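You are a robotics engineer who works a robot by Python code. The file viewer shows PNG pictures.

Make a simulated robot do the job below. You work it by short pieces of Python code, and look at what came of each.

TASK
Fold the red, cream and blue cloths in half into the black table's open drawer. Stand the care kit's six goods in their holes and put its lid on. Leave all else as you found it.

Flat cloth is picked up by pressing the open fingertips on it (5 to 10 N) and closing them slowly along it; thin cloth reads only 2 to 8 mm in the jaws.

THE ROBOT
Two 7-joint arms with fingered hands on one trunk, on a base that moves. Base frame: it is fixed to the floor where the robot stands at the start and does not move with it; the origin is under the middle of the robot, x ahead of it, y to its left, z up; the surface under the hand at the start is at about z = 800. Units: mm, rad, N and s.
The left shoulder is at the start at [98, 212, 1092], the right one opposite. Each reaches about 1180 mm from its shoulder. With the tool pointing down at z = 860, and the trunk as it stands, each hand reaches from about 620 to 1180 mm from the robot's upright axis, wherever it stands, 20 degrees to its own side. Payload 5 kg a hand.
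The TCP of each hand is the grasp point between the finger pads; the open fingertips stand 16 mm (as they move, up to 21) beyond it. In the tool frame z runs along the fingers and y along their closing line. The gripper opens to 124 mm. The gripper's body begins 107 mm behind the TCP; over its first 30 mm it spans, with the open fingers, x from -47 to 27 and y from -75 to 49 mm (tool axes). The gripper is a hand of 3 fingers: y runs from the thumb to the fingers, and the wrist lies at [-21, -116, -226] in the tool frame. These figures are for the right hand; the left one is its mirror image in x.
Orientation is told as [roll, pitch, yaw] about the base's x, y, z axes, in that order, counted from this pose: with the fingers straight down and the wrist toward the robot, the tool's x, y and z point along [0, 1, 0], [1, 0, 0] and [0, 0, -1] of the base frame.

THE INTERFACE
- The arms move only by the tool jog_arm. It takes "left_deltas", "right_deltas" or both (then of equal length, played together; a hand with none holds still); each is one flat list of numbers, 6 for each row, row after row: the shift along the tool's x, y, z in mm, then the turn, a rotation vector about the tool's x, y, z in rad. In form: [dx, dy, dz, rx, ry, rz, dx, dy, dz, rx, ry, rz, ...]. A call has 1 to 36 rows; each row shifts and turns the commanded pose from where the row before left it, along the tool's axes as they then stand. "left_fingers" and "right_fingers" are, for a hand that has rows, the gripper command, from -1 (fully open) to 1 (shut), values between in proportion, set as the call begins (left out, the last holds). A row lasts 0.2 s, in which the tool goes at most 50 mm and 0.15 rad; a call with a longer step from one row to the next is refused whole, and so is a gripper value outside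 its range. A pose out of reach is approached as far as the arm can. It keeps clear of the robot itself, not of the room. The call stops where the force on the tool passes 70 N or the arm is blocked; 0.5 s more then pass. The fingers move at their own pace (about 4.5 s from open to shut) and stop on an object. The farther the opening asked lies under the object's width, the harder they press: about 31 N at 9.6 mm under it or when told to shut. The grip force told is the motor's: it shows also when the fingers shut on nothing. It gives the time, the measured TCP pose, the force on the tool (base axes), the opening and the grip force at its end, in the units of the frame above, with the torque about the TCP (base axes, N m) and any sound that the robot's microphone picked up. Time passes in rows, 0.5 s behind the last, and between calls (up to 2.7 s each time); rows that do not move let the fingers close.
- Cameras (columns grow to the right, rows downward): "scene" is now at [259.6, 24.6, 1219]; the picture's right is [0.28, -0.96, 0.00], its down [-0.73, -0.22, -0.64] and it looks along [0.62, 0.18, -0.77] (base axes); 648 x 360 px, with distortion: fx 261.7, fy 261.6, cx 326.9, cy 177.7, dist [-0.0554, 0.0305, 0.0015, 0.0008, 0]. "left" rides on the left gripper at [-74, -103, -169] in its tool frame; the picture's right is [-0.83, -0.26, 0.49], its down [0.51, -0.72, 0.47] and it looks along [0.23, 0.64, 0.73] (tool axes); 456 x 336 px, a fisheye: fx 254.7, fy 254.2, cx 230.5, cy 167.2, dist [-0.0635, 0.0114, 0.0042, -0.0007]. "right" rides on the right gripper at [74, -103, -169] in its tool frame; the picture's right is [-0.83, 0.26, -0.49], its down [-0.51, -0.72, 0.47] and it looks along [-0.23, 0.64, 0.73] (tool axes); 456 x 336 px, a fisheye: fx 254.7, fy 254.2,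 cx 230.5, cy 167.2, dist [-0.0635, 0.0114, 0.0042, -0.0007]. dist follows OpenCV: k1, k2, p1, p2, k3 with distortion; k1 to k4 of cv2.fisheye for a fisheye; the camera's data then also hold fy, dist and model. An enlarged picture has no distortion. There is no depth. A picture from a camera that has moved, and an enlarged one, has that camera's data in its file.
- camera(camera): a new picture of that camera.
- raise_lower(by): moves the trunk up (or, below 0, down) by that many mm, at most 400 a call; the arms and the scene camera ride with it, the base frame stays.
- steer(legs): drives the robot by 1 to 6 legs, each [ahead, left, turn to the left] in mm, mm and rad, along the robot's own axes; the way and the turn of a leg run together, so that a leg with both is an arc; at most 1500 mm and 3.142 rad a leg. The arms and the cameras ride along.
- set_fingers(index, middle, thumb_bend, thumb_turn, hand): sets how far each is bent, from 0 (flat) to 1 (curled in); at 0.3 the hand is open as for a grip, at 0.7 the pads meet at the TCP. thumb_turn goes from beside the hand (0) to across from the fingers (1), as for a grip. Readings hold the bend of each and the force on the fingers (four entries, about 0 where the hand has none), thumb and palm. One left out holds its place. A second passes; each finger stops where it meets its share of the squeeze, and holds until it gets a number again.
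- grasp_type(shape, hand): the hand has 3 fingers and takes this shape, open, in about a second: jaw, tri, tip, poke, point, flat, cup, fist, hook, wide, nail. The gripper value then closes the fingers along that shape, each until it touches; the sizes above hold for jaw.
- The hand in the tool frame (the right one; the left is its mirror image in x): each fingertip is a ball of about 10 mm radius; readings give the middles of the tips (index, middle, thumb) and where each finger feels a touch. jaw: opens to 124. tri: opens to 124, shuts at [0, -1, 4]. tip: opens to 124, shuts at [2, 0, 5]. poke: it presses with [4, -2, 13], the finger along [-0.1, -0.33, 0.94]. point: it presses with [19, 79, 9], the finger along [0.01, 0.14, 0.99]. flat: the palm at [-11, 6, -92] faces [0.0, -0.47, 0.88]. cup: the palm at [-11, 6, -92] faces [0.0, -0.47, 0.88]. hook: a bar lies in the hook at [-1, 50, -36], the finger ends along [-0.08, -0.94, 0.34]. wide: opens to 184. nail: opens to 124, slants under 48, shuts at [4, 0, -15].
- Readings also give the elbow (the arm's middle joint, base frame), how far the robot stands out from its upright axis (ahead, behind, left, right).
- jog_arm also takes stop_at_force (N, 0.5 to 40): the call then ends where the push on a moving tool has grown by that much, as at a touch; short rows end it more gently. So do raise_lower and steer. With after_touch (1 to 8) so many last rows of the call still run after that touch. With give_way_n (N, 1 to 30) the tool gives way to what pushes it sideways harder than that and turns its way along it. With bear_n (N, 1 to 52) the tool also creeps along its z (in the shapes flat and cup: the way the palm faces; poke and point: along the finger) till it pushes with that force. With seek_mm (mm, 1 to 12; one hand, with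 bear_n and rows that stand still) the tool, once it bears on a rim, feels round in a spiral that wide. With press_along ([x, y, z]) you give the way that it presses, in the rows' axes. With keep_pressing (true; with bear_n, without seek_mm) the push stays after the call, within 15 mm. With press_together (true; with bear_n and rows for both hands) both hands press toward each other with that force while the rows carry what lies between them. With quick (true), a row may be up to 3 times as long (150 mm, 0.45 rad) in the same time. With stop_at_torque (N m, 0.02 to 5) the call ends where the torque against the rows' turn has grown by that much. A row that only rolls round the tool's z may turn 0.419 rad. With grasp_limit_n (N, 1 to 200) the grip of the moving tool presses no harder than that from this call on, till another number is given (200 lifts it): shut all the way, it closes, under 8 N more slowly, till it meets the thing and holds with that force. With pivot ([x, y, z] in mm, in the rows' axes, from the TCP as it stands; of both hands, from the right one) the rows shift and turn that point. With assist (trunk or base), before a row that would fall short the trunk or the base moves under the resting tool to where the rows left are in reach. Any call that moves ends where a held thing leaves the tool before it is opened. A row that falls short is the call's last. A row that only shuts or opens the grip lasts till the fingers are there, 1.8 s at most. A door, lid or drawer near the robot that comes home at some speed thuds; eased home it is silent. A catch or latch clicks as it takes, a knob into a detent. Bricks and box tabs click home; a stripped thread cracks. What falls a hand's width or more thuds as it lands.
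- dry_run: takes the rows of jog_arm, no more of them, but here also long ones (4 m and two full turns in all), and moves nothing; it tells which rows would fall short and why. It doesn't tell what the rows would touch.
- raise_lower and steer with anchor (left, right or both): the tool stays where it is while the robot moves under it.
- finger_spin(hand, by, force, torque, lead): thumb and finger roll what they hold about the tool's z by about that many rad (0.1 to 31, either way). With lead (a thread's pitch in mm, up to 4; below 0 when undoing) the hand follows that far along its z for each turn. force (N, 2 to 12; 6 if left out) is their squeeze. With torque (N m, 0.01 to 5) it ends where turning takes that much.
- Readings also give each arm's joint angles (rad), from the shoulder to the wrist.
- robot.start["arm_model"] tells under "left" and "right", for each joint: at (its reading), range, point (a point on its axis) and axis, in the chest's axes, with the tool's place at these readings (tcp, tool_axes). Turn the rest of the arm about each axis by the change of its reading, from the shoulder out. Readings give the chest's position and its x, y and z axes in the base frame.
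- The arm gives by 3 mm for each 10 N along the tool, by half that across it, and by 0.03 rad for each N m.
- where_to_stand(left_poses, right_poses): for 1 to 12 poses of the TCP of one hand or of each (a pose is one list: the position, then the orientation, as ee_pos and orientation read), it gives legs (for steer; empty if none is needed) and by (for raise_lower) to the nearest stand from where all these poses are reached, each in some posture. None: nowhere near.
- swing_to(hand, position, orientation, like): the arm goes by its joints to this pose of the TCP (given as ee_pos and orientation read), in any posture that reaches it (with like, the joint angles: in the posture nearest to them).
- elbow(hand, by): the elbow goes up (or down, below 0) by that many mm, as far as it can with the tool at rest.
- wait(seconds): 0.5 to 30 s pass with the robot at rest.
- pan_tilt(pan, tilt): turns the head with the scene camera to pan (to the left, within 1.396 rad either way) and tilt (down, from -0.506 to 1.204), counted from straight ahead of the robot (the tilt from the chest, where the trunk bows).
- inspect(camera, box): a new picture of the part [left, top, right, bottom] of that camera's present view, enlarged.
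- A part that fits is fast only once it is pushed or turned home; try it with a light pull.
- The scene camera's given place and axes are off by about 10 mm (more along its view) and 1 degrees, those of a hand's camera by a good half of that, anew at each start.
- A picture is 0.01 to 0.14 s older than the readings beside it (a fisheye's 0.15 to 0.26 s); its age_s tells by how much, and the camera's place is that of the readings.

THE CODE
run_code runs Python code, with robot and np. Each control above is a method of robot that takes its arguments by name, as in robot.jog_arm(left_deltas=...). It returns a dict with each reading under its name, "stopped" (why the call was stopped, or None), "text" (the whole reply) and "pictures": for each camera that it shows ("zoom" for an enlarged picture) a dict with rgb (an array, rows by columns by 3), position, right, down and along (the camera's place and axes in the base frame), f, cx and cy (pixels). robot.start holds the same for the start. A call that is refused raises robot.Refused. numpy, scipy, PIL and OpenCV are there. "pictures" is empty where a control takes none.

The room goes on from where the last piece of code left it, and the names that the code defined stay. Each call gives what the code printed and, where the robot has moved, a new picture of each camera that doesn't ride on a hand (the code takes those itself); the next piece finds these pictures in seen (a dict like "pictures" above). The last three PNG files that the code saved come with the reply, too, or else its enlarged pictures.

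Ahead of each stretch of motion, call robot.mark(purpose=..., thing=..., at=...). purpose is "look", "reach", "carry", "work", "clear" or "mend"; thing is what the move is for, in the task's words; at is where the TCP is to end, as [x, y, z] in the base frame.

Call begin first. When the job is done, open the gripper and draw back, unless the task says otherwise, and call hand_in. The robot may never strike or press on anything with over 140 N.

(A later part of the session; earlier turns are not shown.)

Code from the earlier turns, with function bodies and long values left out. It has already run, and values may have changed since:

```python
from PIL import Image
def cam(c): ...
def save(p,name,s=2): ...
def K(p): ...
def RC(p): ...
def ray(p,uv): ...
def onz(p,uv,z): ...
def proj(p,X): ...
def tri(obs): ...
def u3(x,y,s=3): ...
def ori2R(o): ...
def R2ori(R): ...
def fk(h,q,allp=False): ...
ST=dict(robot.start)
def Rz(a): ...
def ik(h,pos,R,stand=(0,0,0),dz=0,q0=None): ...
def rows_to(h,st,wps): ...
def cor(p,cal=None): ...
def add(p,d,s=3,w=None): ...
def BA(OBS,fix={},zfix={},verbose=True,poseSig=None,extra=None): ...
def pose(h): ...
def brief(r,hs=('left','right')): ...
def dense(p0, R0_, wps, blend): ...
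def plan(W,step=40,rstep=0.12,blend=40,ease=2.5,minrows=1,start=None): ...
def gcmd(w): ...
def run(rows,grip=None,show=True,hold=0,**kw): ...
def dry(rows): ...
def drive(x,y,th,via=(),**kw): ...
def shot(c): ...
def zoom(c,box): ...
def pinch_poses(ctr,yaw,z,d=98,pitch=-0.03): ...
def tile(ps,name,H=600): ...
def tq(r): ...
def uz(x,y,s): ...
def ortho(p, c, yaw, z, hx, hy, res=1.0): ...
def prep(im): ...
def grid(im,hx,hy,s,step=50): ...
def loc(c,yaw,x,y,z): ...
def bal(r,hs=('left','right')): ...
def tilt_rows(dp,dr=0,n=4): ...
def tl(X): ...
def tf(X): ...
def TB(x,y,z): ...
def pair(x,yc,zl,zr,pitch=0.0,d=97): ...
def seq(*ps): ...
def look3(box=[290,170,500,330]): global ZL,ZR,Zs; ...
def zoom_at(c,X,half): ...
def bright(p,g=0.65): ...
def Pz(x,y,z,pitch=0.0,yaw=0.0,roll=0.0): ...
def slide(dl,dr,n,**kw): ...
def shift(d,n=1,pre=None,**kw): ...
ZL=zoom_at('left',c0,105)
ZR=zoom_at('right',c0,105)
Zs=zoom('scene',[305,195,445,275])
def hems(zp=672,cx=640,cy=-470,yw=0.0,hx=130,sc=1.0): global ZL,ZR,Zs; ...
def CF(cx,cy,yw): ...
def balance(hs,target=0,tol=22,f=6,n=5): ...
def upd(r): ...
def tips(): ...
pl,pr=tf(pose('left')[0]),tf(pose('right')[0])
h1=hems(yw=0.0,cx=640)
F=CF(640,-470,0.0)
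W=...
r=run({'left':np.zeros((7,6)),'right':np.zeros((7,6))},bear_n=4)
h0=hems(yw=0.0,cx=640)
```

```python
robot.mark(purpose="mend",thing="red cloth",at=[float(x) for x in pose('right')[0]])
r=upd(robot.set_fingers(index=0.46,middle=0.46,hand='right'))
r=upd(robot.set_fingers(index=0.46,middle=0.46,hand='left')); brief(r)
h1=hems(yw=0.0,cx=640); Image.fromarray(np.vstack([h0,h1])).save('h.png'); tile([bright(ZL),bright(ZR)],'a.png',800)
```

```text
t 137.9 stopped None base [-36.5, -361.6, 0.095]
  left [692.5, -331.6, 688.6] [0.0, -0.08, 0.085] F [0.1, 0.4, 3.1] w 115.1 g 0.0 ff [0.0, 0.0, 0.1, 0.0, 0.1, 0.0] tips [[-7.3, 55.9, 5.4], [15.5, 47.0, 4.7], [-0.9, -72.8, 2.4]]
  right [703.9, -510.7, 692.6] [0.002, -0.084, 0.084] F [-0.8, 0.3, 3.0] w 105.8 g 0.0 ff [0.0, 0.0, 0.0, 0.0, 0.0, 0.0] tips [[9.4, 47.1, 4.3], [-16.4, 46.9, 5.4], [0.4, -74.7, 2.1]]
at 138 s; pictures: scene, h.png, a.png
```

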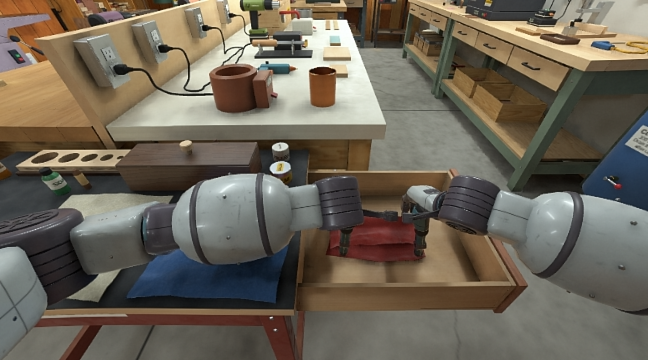

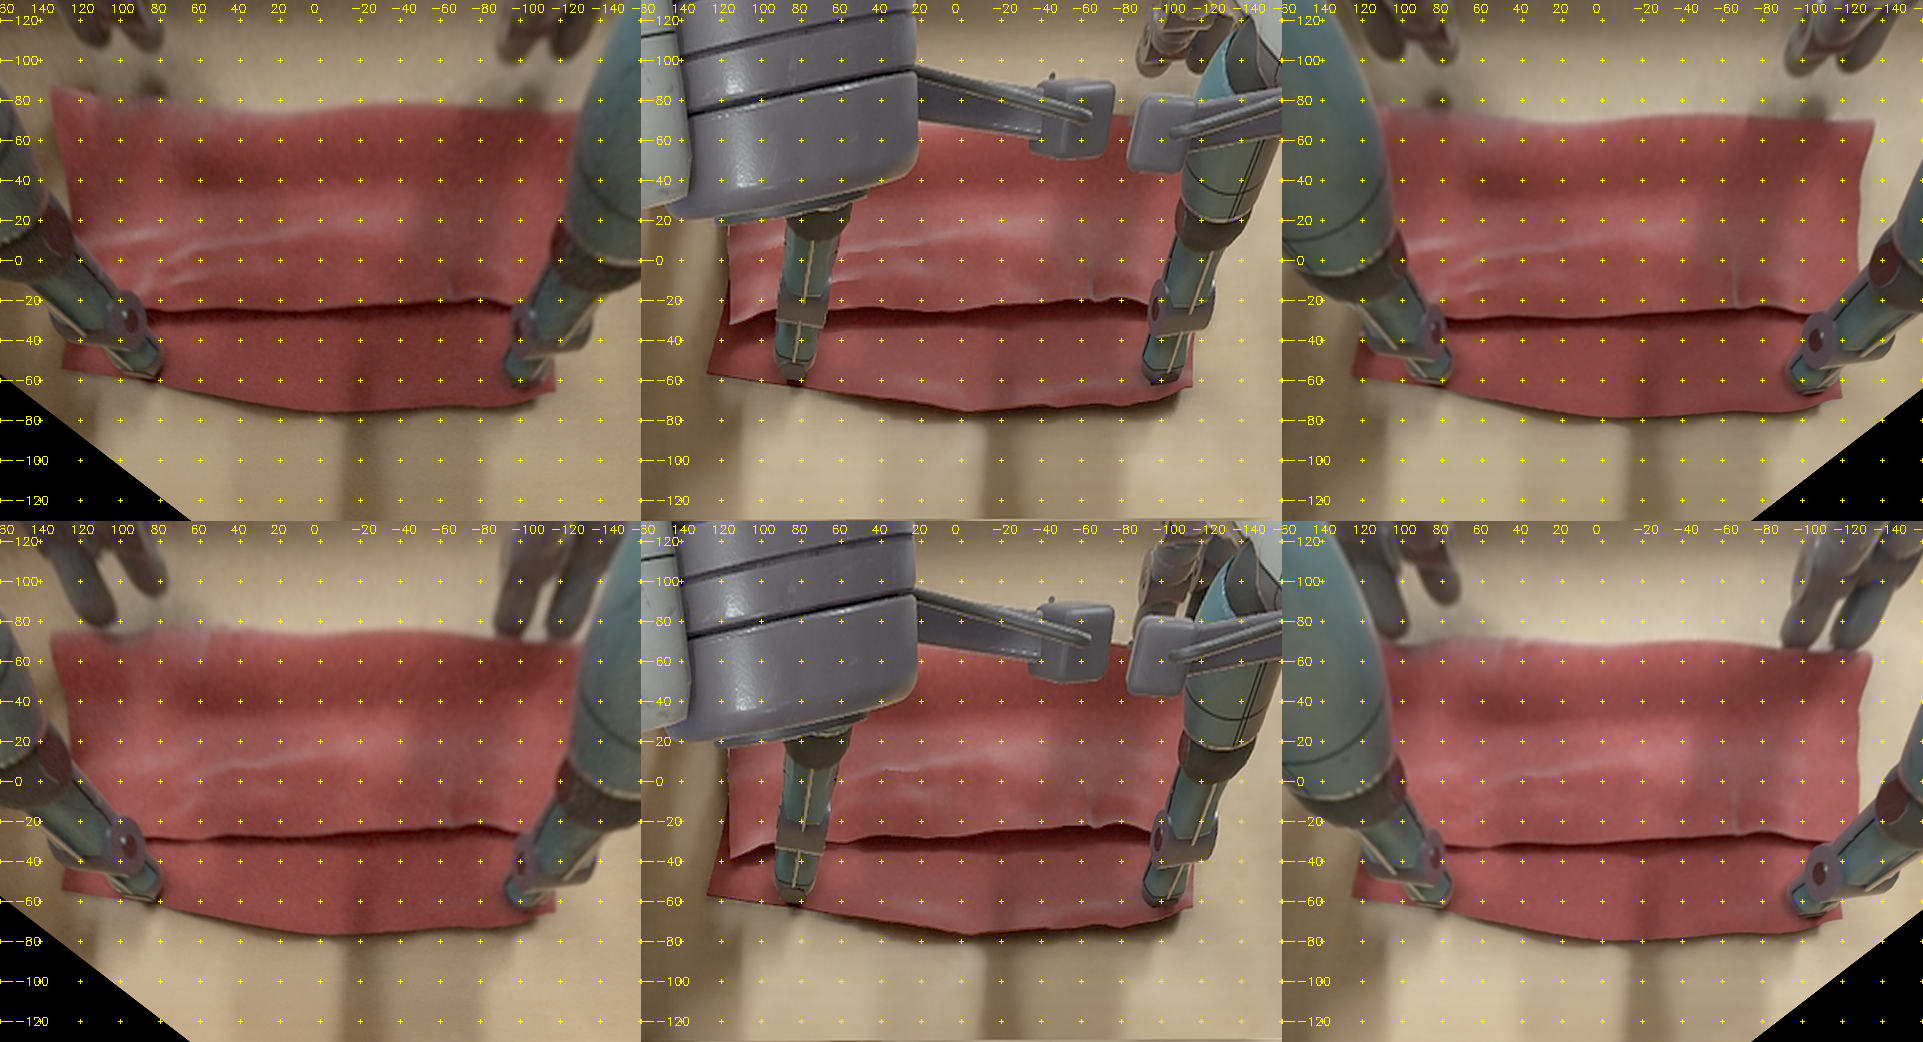

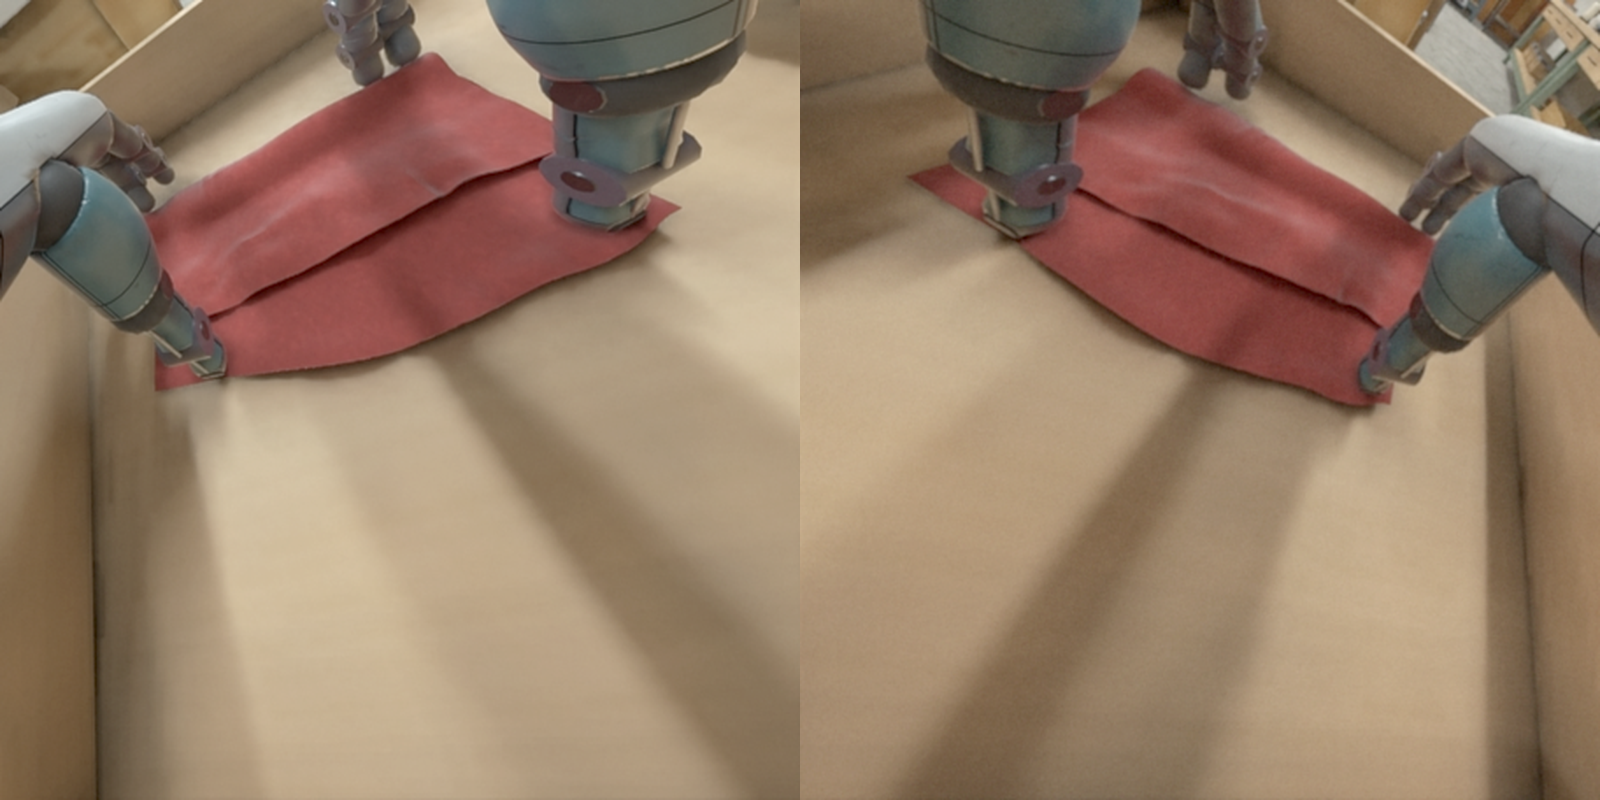

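```python
r=upd(robot.set_fingers(index=0.58,middle=0.58,hand='right'))
r=upd(robot.set_fingers(index=0.56,middle=0.54,hand='left')); brief(r)
h2=hems(yw=0.0,cx=640); Image.fromarray(np.vstack([h1,h2])).save('h.png'); tile([bright(ZL),bright(ZR)],'a.png',800)
```

```text
t 139.7 stopped None base [-36.5, -361.6, 0.095]
  left [692.5, -331.6, 688.6] [0.002, -0.08, 0.084] F [0.1, 0.4, 3.0] w 90.7 g 0.1 ff [0.0, 0.0, 0.1, 0.0, 0.1, 0.1] tips [[-8.3, 31.6, 5.3], [16.5, 33.8, 5.4], [-0.9, -72.8, 2.4]]
  right [704.0, -510.7, 692.6] [0.002, -0.084, 0.084] F [-0.5, 0.4, 2.9] w 89.2 g 0.0 ff [0.1, 0.0, 0.0, 0.1, 0.0, 0.0] tips [[8.9, 29.9, 5.3], [-16.4, 30.1, 5.4], [0.8, -74.2, 0.7]]
at 140 s; pictures: scene, h.png, a.png
```

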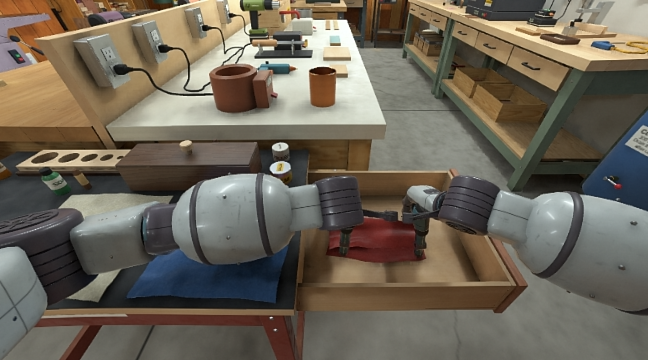

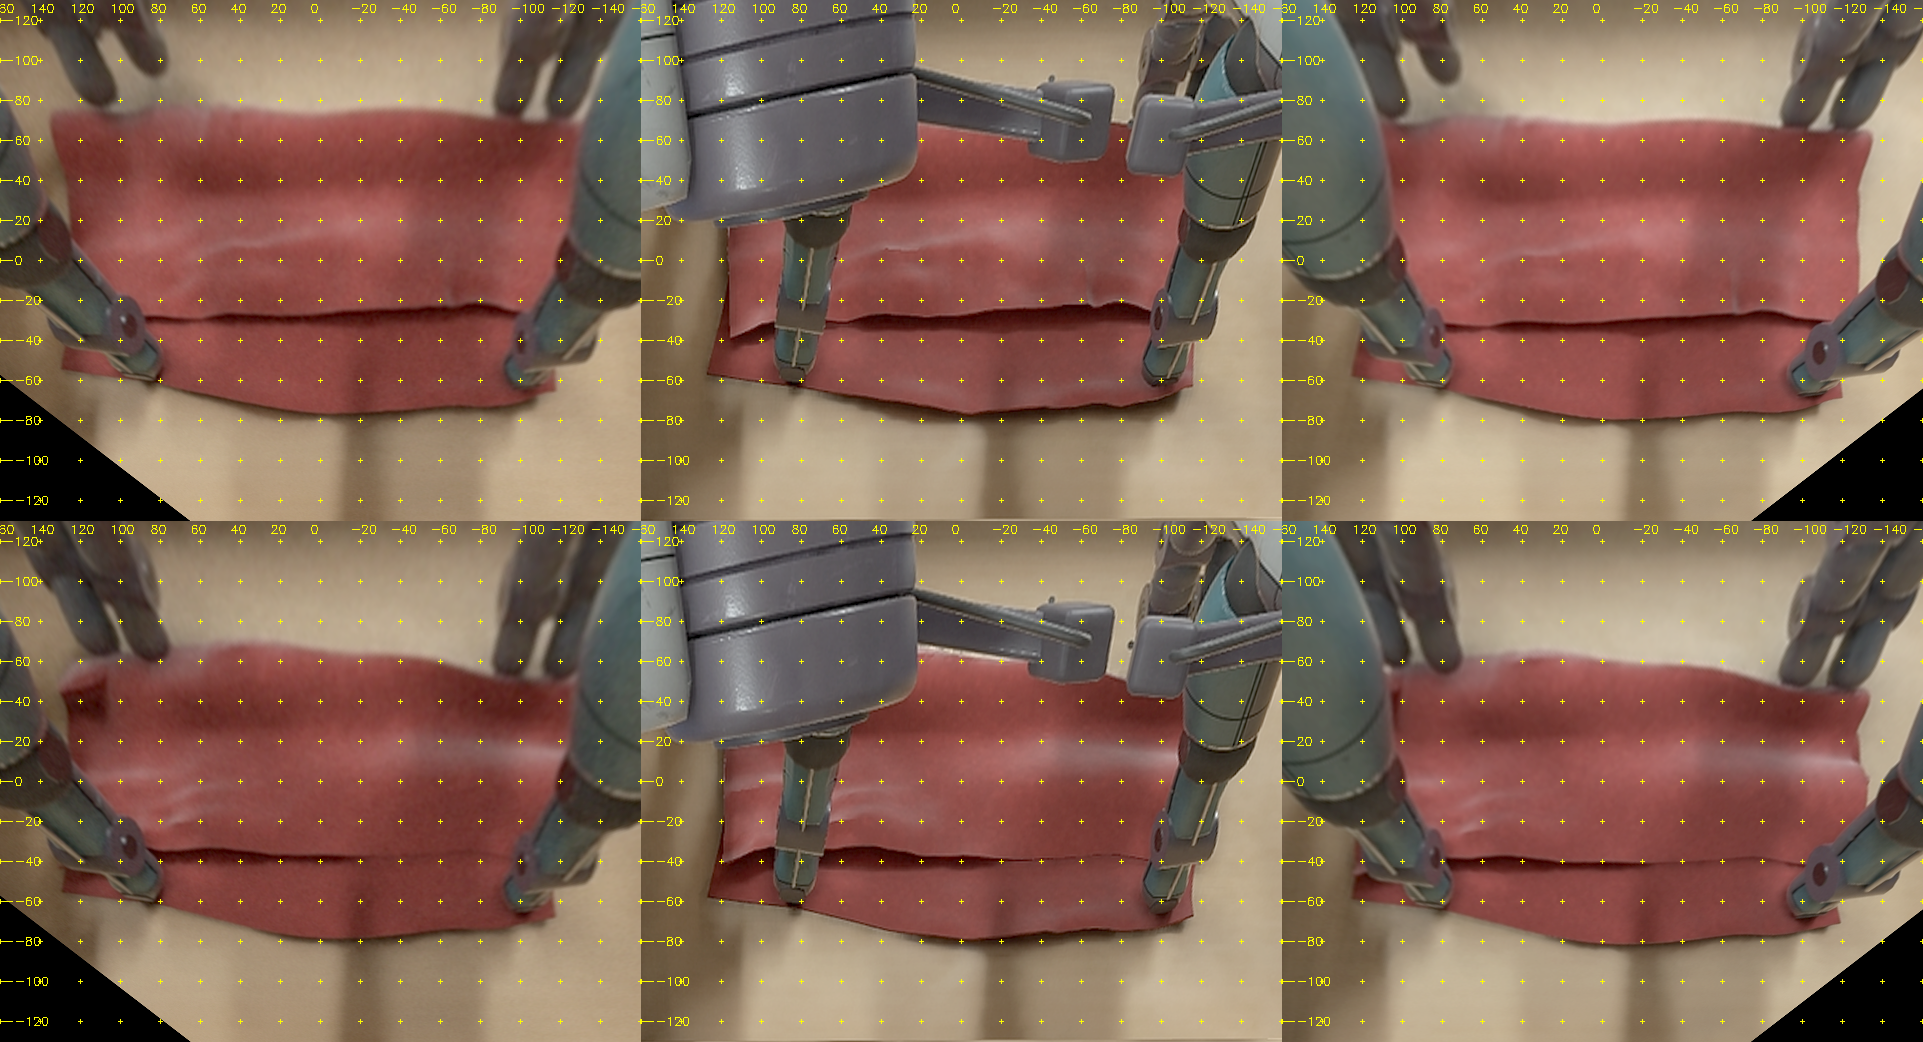

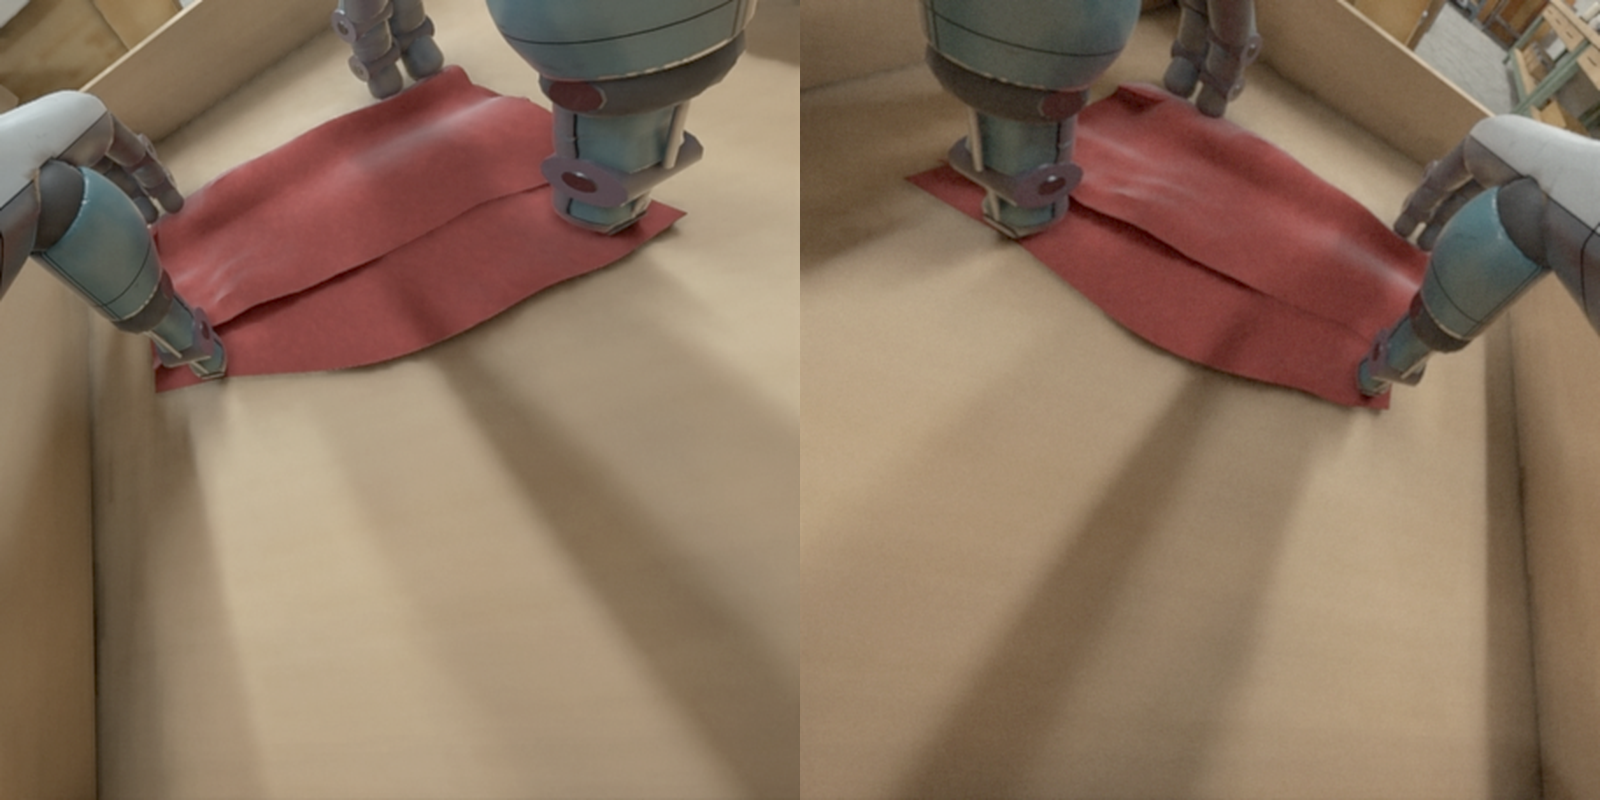

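```python
robot.mark(purpose="mend",thing="red cloth",at=[float(x) for x in F(56,92,690)[0]])
r=upd(robot.set_fingers(index=0.4,middle=0.4,hand='right'))
r=upd(robot.set_fingers(index=0.4,middle=0.4,hand='left'))
W={'left':[(pose('left')[0]+[0,0,28],pose('left')[1]),F(36,86,722,-0.02)],'right':[(pose('right')[0]+[0,0,28],pose('right')[1]),F(34,-100,725,-0.02)]}
r=run(plan(W,step=10,blend=8,ease=1.5),show=False)
W={'left':[F(56,90,722,0.04)],'right':[F(56,-100,725,0.04)]}
r=run(plan(W,step=2.2,ease=1.5),grip={'left':gcmd(42),'right':gcmd(42)})
h2=hems(yw=0.0,cx=640); Image.fromarray(h2).save('h.png'); tile([bright(ZL),bright(ZR)],'a.png',800)
```

```text
t 145.8 stopped None base [-36.5, -361.6, 0.095]
  left [727.3, -318.1, 721.1] [0.003, 0.039, 0.086] F [0.1, 0.0, 0.0] w 42.2 g 0.2 ff [0.0, 0.1, 0.0, 0.0, 0.1, 0.0] tips [[-7.6, 31.2, 5.4], [16.4, 29.8, 4.7], [-0.2, -32.1, 3.6]]
  right [743.3, -507.3, 723.8] [-0.005, 0.038, 0.092] F [-0.3, 0.3, -0.2] w 41.1 g 0.0 ff [0.1, 0.0, 0.0, 0.0, 0.0, 0.0] tips [[7.8, 29.7, 5.0], [-15.9, 30.7, 5.4], [0.4, -32.1, 3.8]]
  > left joints allow a turn about the tool's z of: [4.014, -1.745]
  > right joints allow a turn about the tool's z of: [0.873, -3.84]
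at 146 s; pictures: scene, h.png, a.png
```

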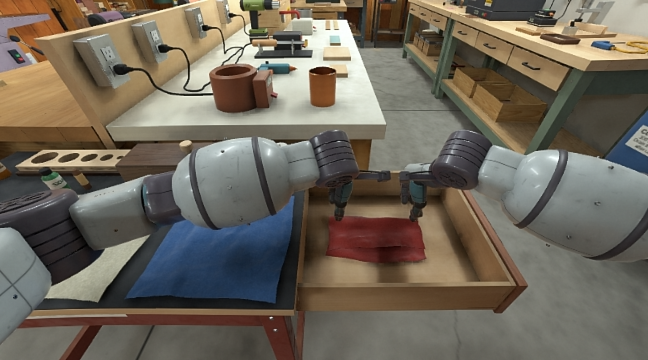

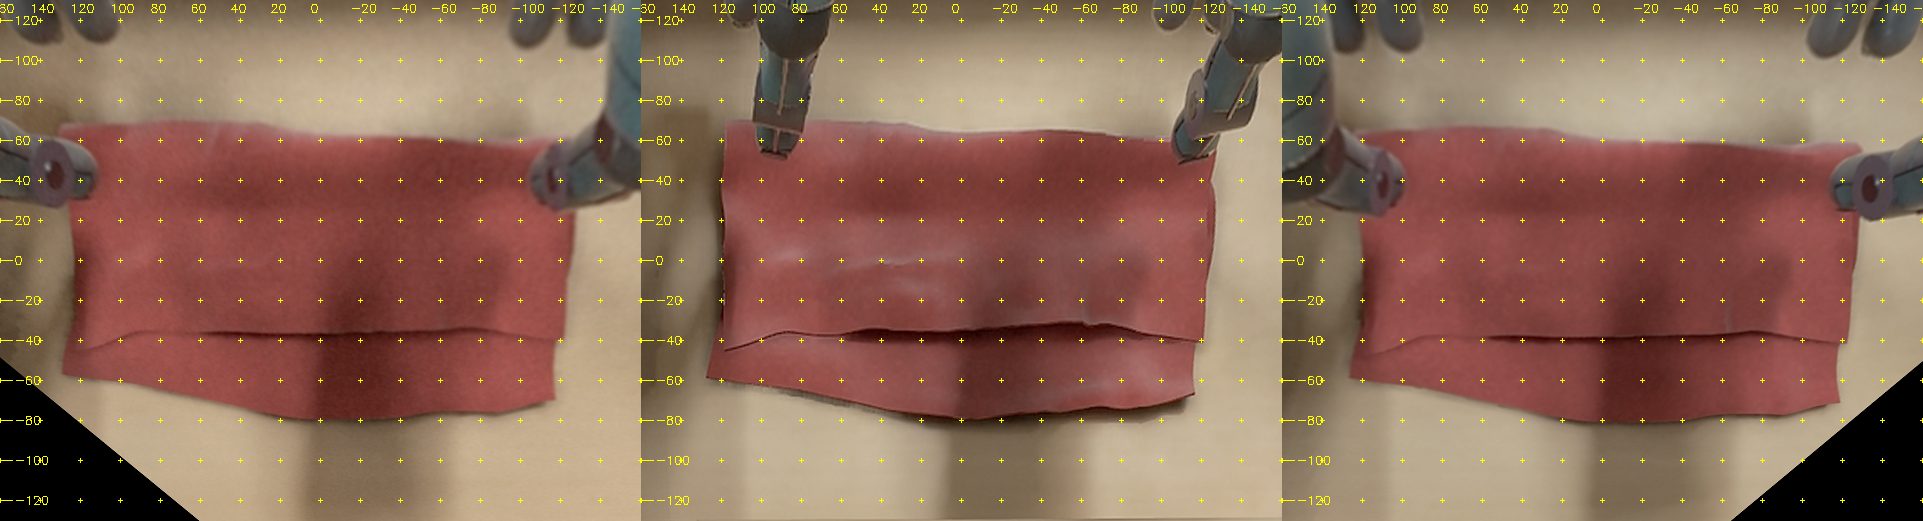

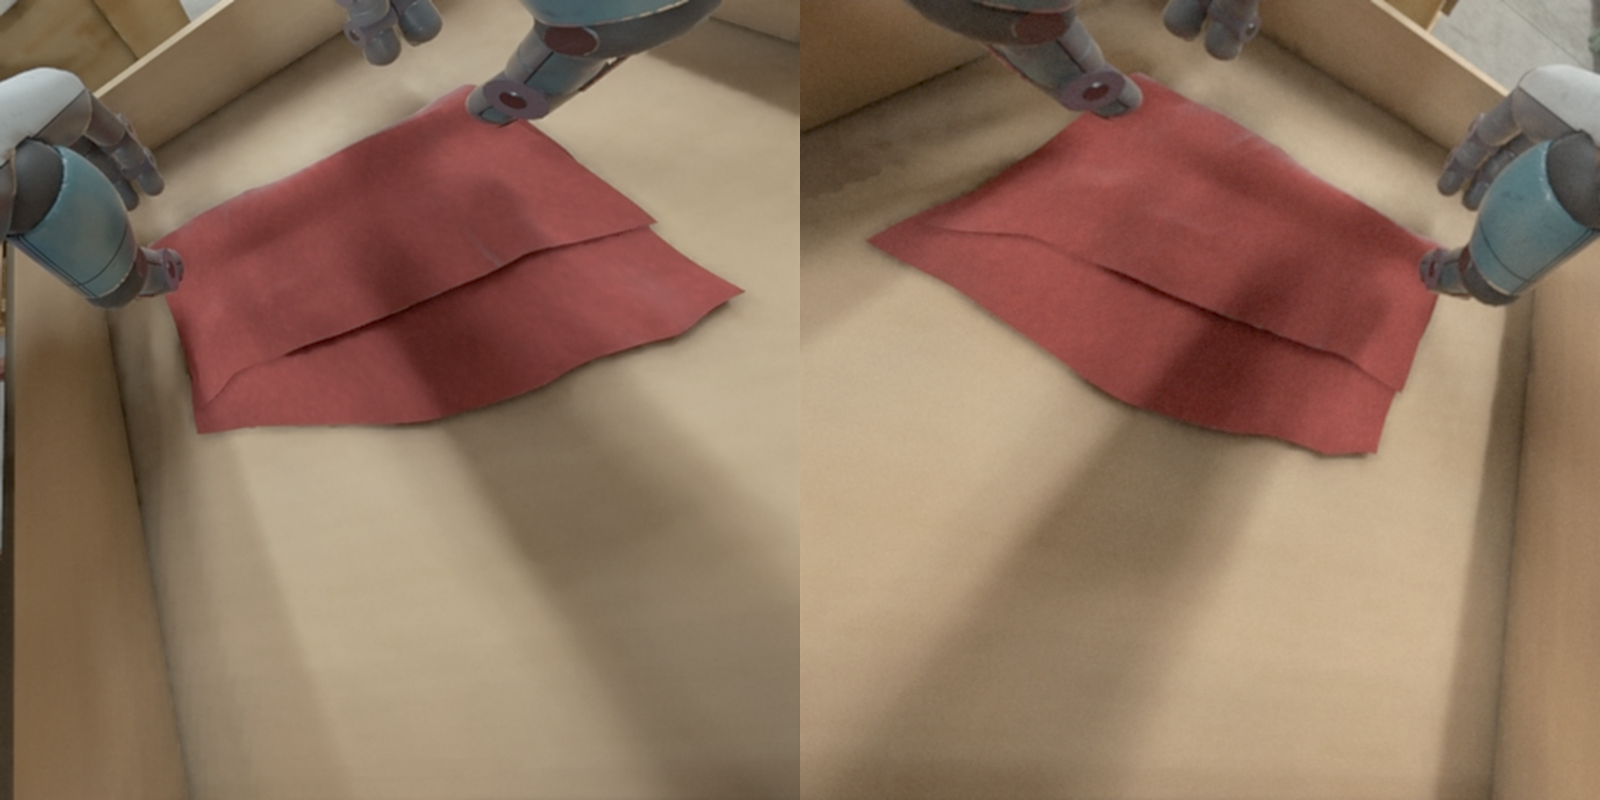

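```python
im=hems(); Image.fromarray(im).save('a.png')
tile([shot('scene')],'b.png',720)
tile([shot('left'),shot('right')],'c.png',600)
```

```text
at 146 s; pictures: a.png, b.png, c.png
```

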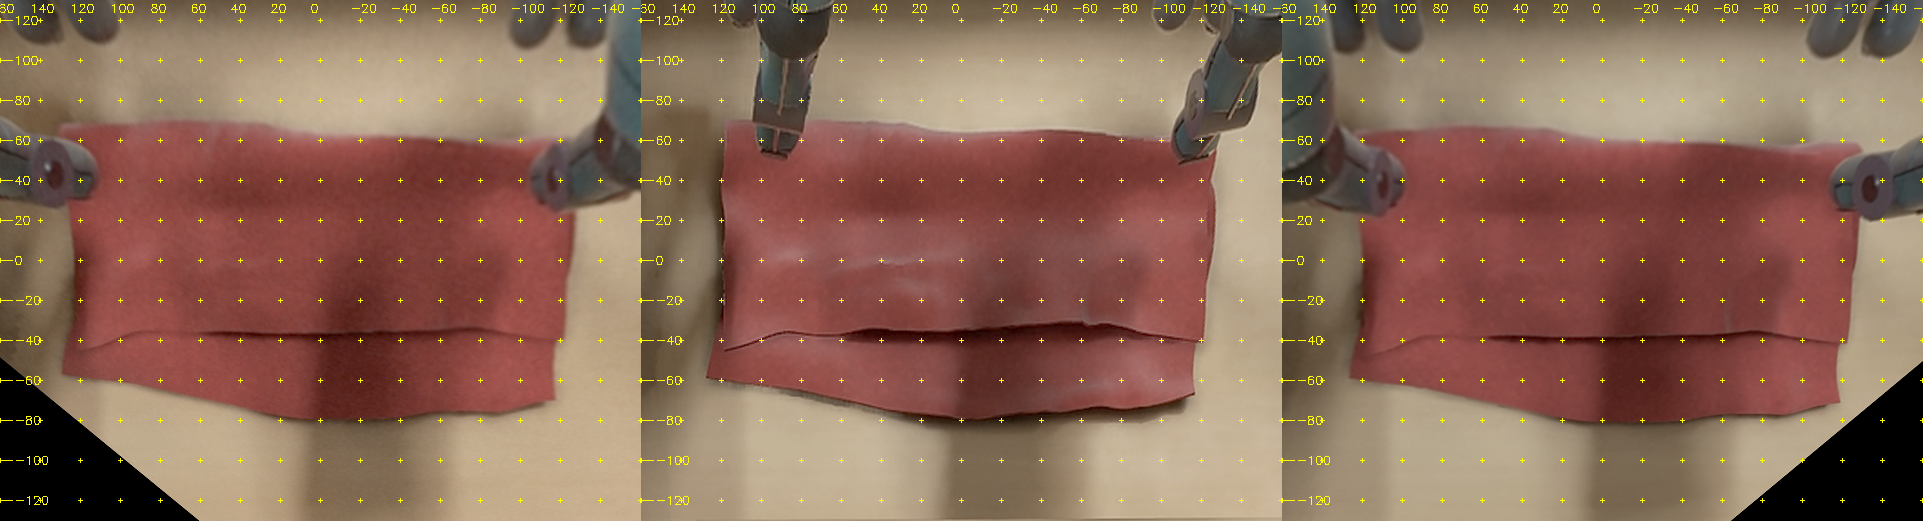

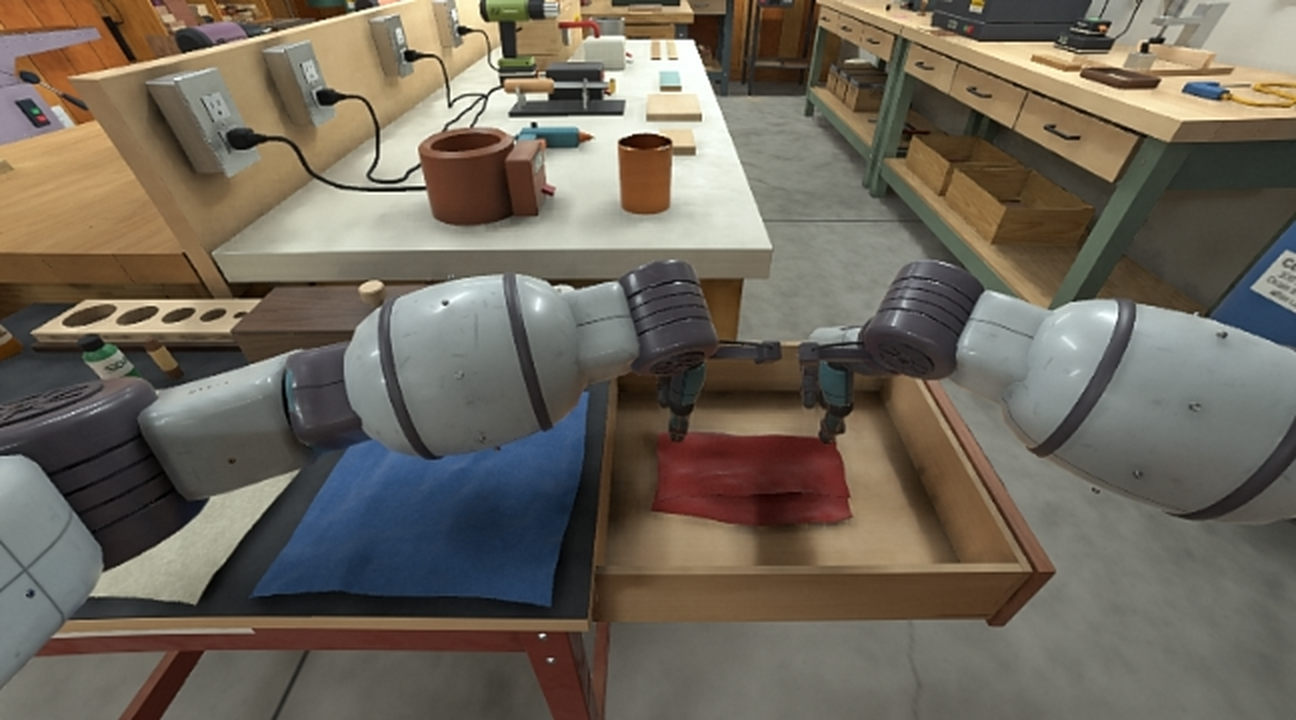

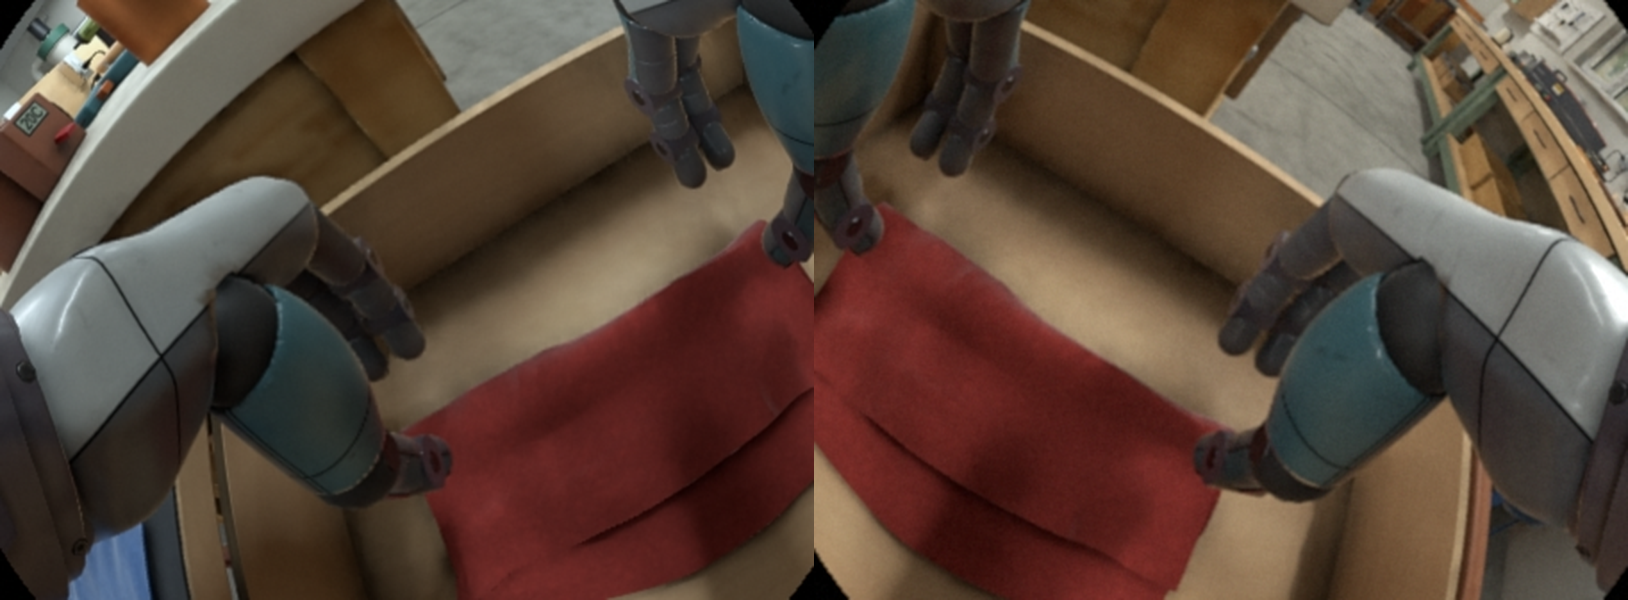

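```python
robot.mark(purpose='mend',thing='red cloth',at=list(F(10,-30,692)[0]))
rows=plan({'left':[F(50,110,800,0.0),F(40,150,870,0.0)],'right':[F(25,-65,722,-0.05),F(10,-30,699,-0.085)]},step=22,blend=30,minrows=10)
print(dry(rows))
r=run(rows,grip={'right':-1},hold=3)
r=run({'right':np.zeros((4,6))},bear_n=4,keep_pressing=True)
bal(r,('right',))
print(r['right_bend'])
def tipw(h):
    p,R=pose(h); T=np.array(ST[h+'_fingertips']).reshape(-1,3); return T
print(tipw('right'))
im=hems(); Image.fromarray(im).save('a.png')
tile([shot('left'),shot('right')],'c.png',600)
```

```text
10 rows: every row is in reach
None
t 148.5 stopped None base [-36.5, -361.6, 0.095]
  left [705.9, -259.6, 870.0] [0.002, 0.007, 0.092] F [0.0, -0.1, -0.1] w 42.2 g 0.0 ff [0.1, 0.0, 0.0, 0.0, 0.0, 0.1] tips [[-7.6, 31.2, 5.4], [16.4, 29.8, 4.7], [-0.2, -32.1, 3.6]]
  right [690.2, -441.1, 699.8] [0.003, -0.08, 0.084] F [-0.2, 0.1, -0.1] w 122.1 g 0.1 ff [0.1, 0.1, 0.0, 0.0, 0.0, 0.0] tips [[8.8, 72.0, 4.2], [-15.7, 71.5, 4.6], [0.3, -72.2, 2.7]]
  > left joints allow a turn about the tool's z of: [4.014, -2.094]
  > right joints allow a turn about the tool's z of: [1.745, -4.189]
t 149.6 stopped None base [-36.5, -361.6, 0.095]
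  right [690.7, -441.3, 693.3] [0.003, -0.08, 0.084] F [-0.2, 0.2, 0.7] w 122.1 g 0.0 ff [0.1, 0.0, 0.1, 0.0, 0.1, 0.0] tips [[8.8, 72.0, 4.2], [-15.7, 71.5, 4.6], [0.3, -72.2, 2.7]]
  > right joints allow a turn about the tool's z of: [1.745, -4.189]
right Fz 0.7 centre of press y 14 x -36 touch None
[0.3, 0.3, 0.32, 0.97]
[[  8.8  72.    4.2]
 [-15.7  71.5   4.6]
 [  0.3 -72.2   2.7]]
at 150 s; pictures: scene, a.png, c.png
```

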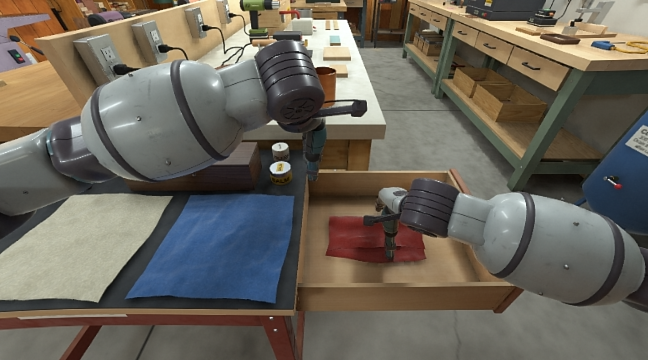

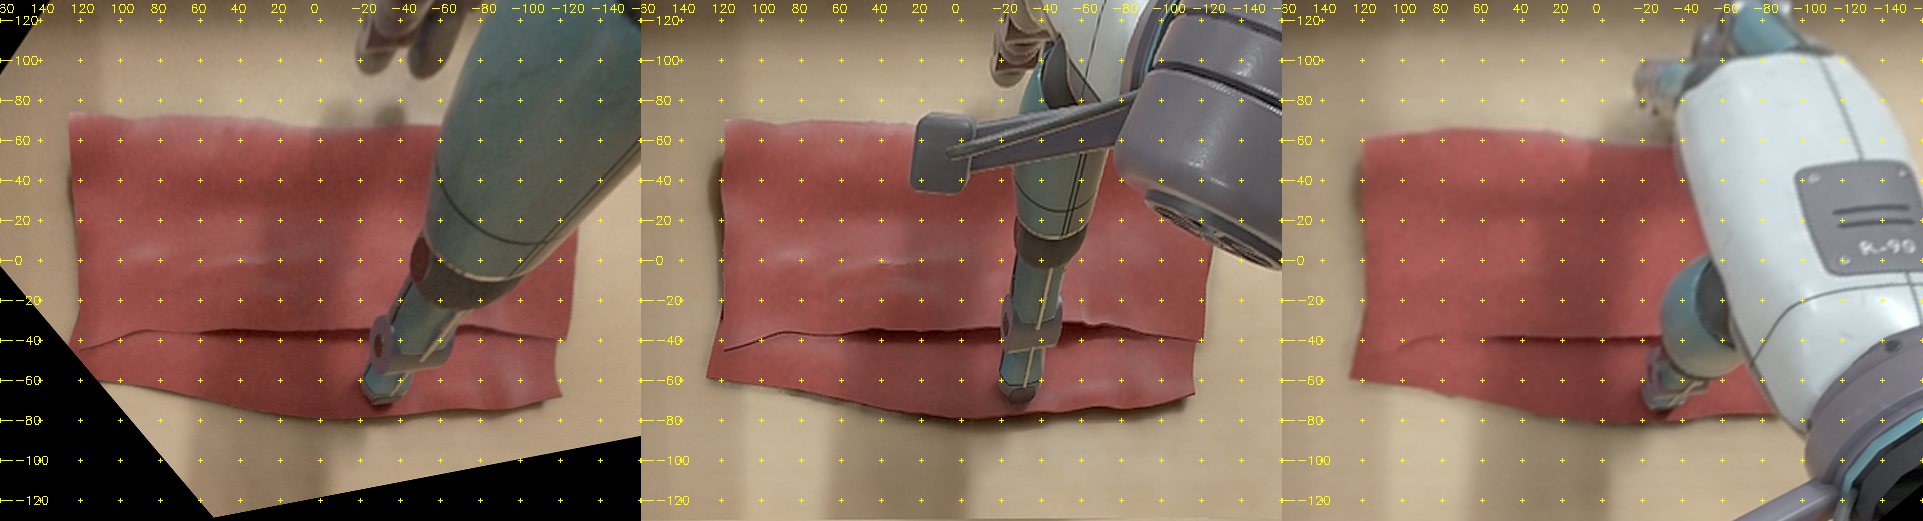

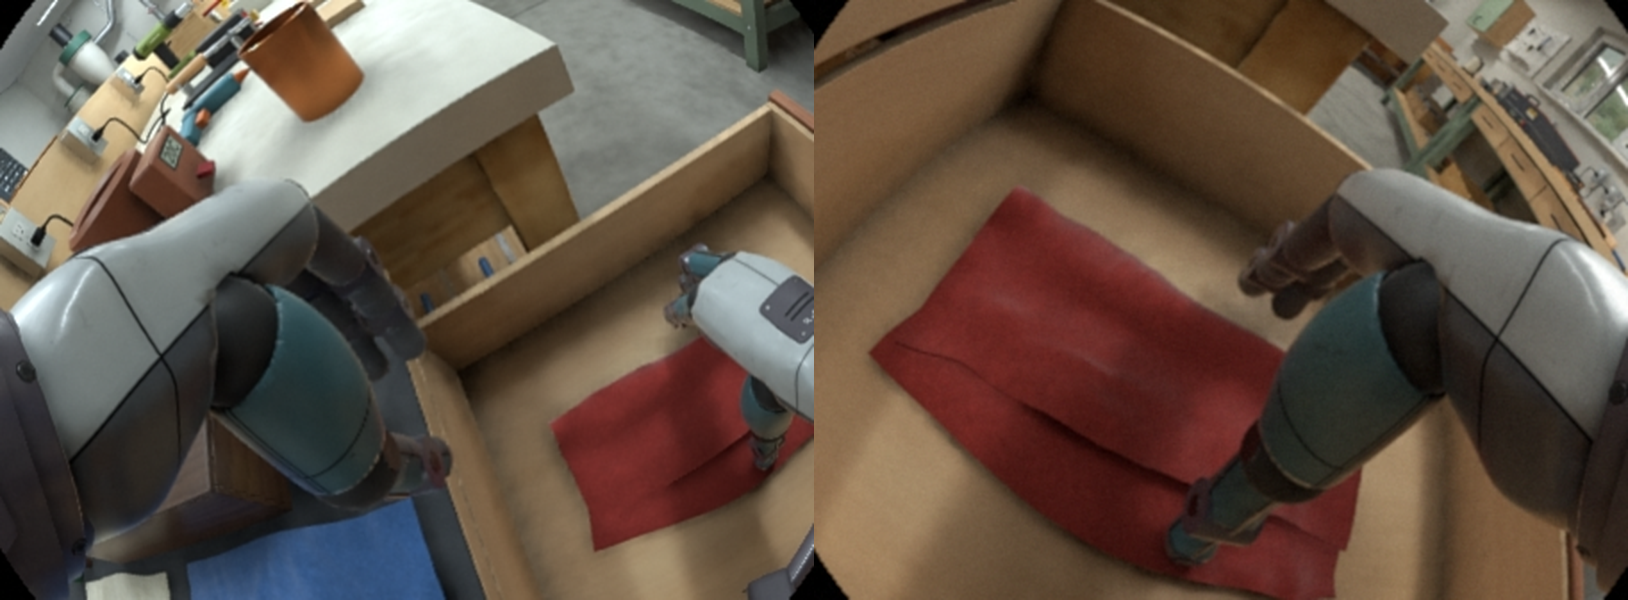

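```python
print(ST['clock'], ST['right_ee_pos'])
r=run({'right':np.zeros((4,6))},bear_n=4,keep_pressing=True)
bal(r,('right',))
def tipsF(h,cx=640,cy=-470):
    p,R=pose(h); T=np.array(ST[h+'_fingertips']).reshape(-1,3); W=[tf(p+R@t)-[cx,cy,0] for t in T]; print(h,'tips in cloth frame',np.round(W,1).tolist())
tipsF('right')
r=upd(robot.set_fingers(index=0.5,middle=0.5,hand='right')); brief(r,('right',)); tipsF('right')
im=hems(); Image.fromarray(im).save('a.png')
tile([ZL,ZR],'c.png',700)
```

```text
149.6 [690.7, -441.3, 693.3]
t 150.6 stopped None base [-36.5, -361.6, 0.095]
  right [690.9, -441.0, 692.2] [0.005, -0.073, 0.084] F [0.6, 0.2, 3.4] w 122.1 g 0.2 ff [0.0, 0.0, 0.1, 0.0, 0.1, 0.0] tips [[8.8, 72.0, 4.2], [-15.7, 71.5, 4.6], [0.1, -72.7, 1.2]]
  > right joints allow a turn about the tool's z of: [1.745, -4.189]
right Fz 3.4 centre of press y -68 x -11 touch None
right tips in cloth frame [[82.1, -20.8, 693.3], [81.6, -45.3, 692.7], [-62.4, -29.0, 685.7]]
t 151.9 stopped None base [-36.5, -361.6, 0.095]
  right [690.7, -440.9, 692.2] [0.003, -0.073, 0.084] F [0.0, 0.2, 3.4] w 117.3 g 0.1 ff [0.0, 0.1, 0.0, 0.1, 0.0, 0.0] tips [[9.3, 58.9, 6.9], [-15.6, 41.2, 4.9], [0.1, -72.7, 1.2]]
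right tips in cloth frame [[69.0, -20.1, 689.6], [51.2, -45.0, 690.3], [-62.6, -28.9, 685.7]]
at 152 s; pictures: scene, a.png, c.png
```

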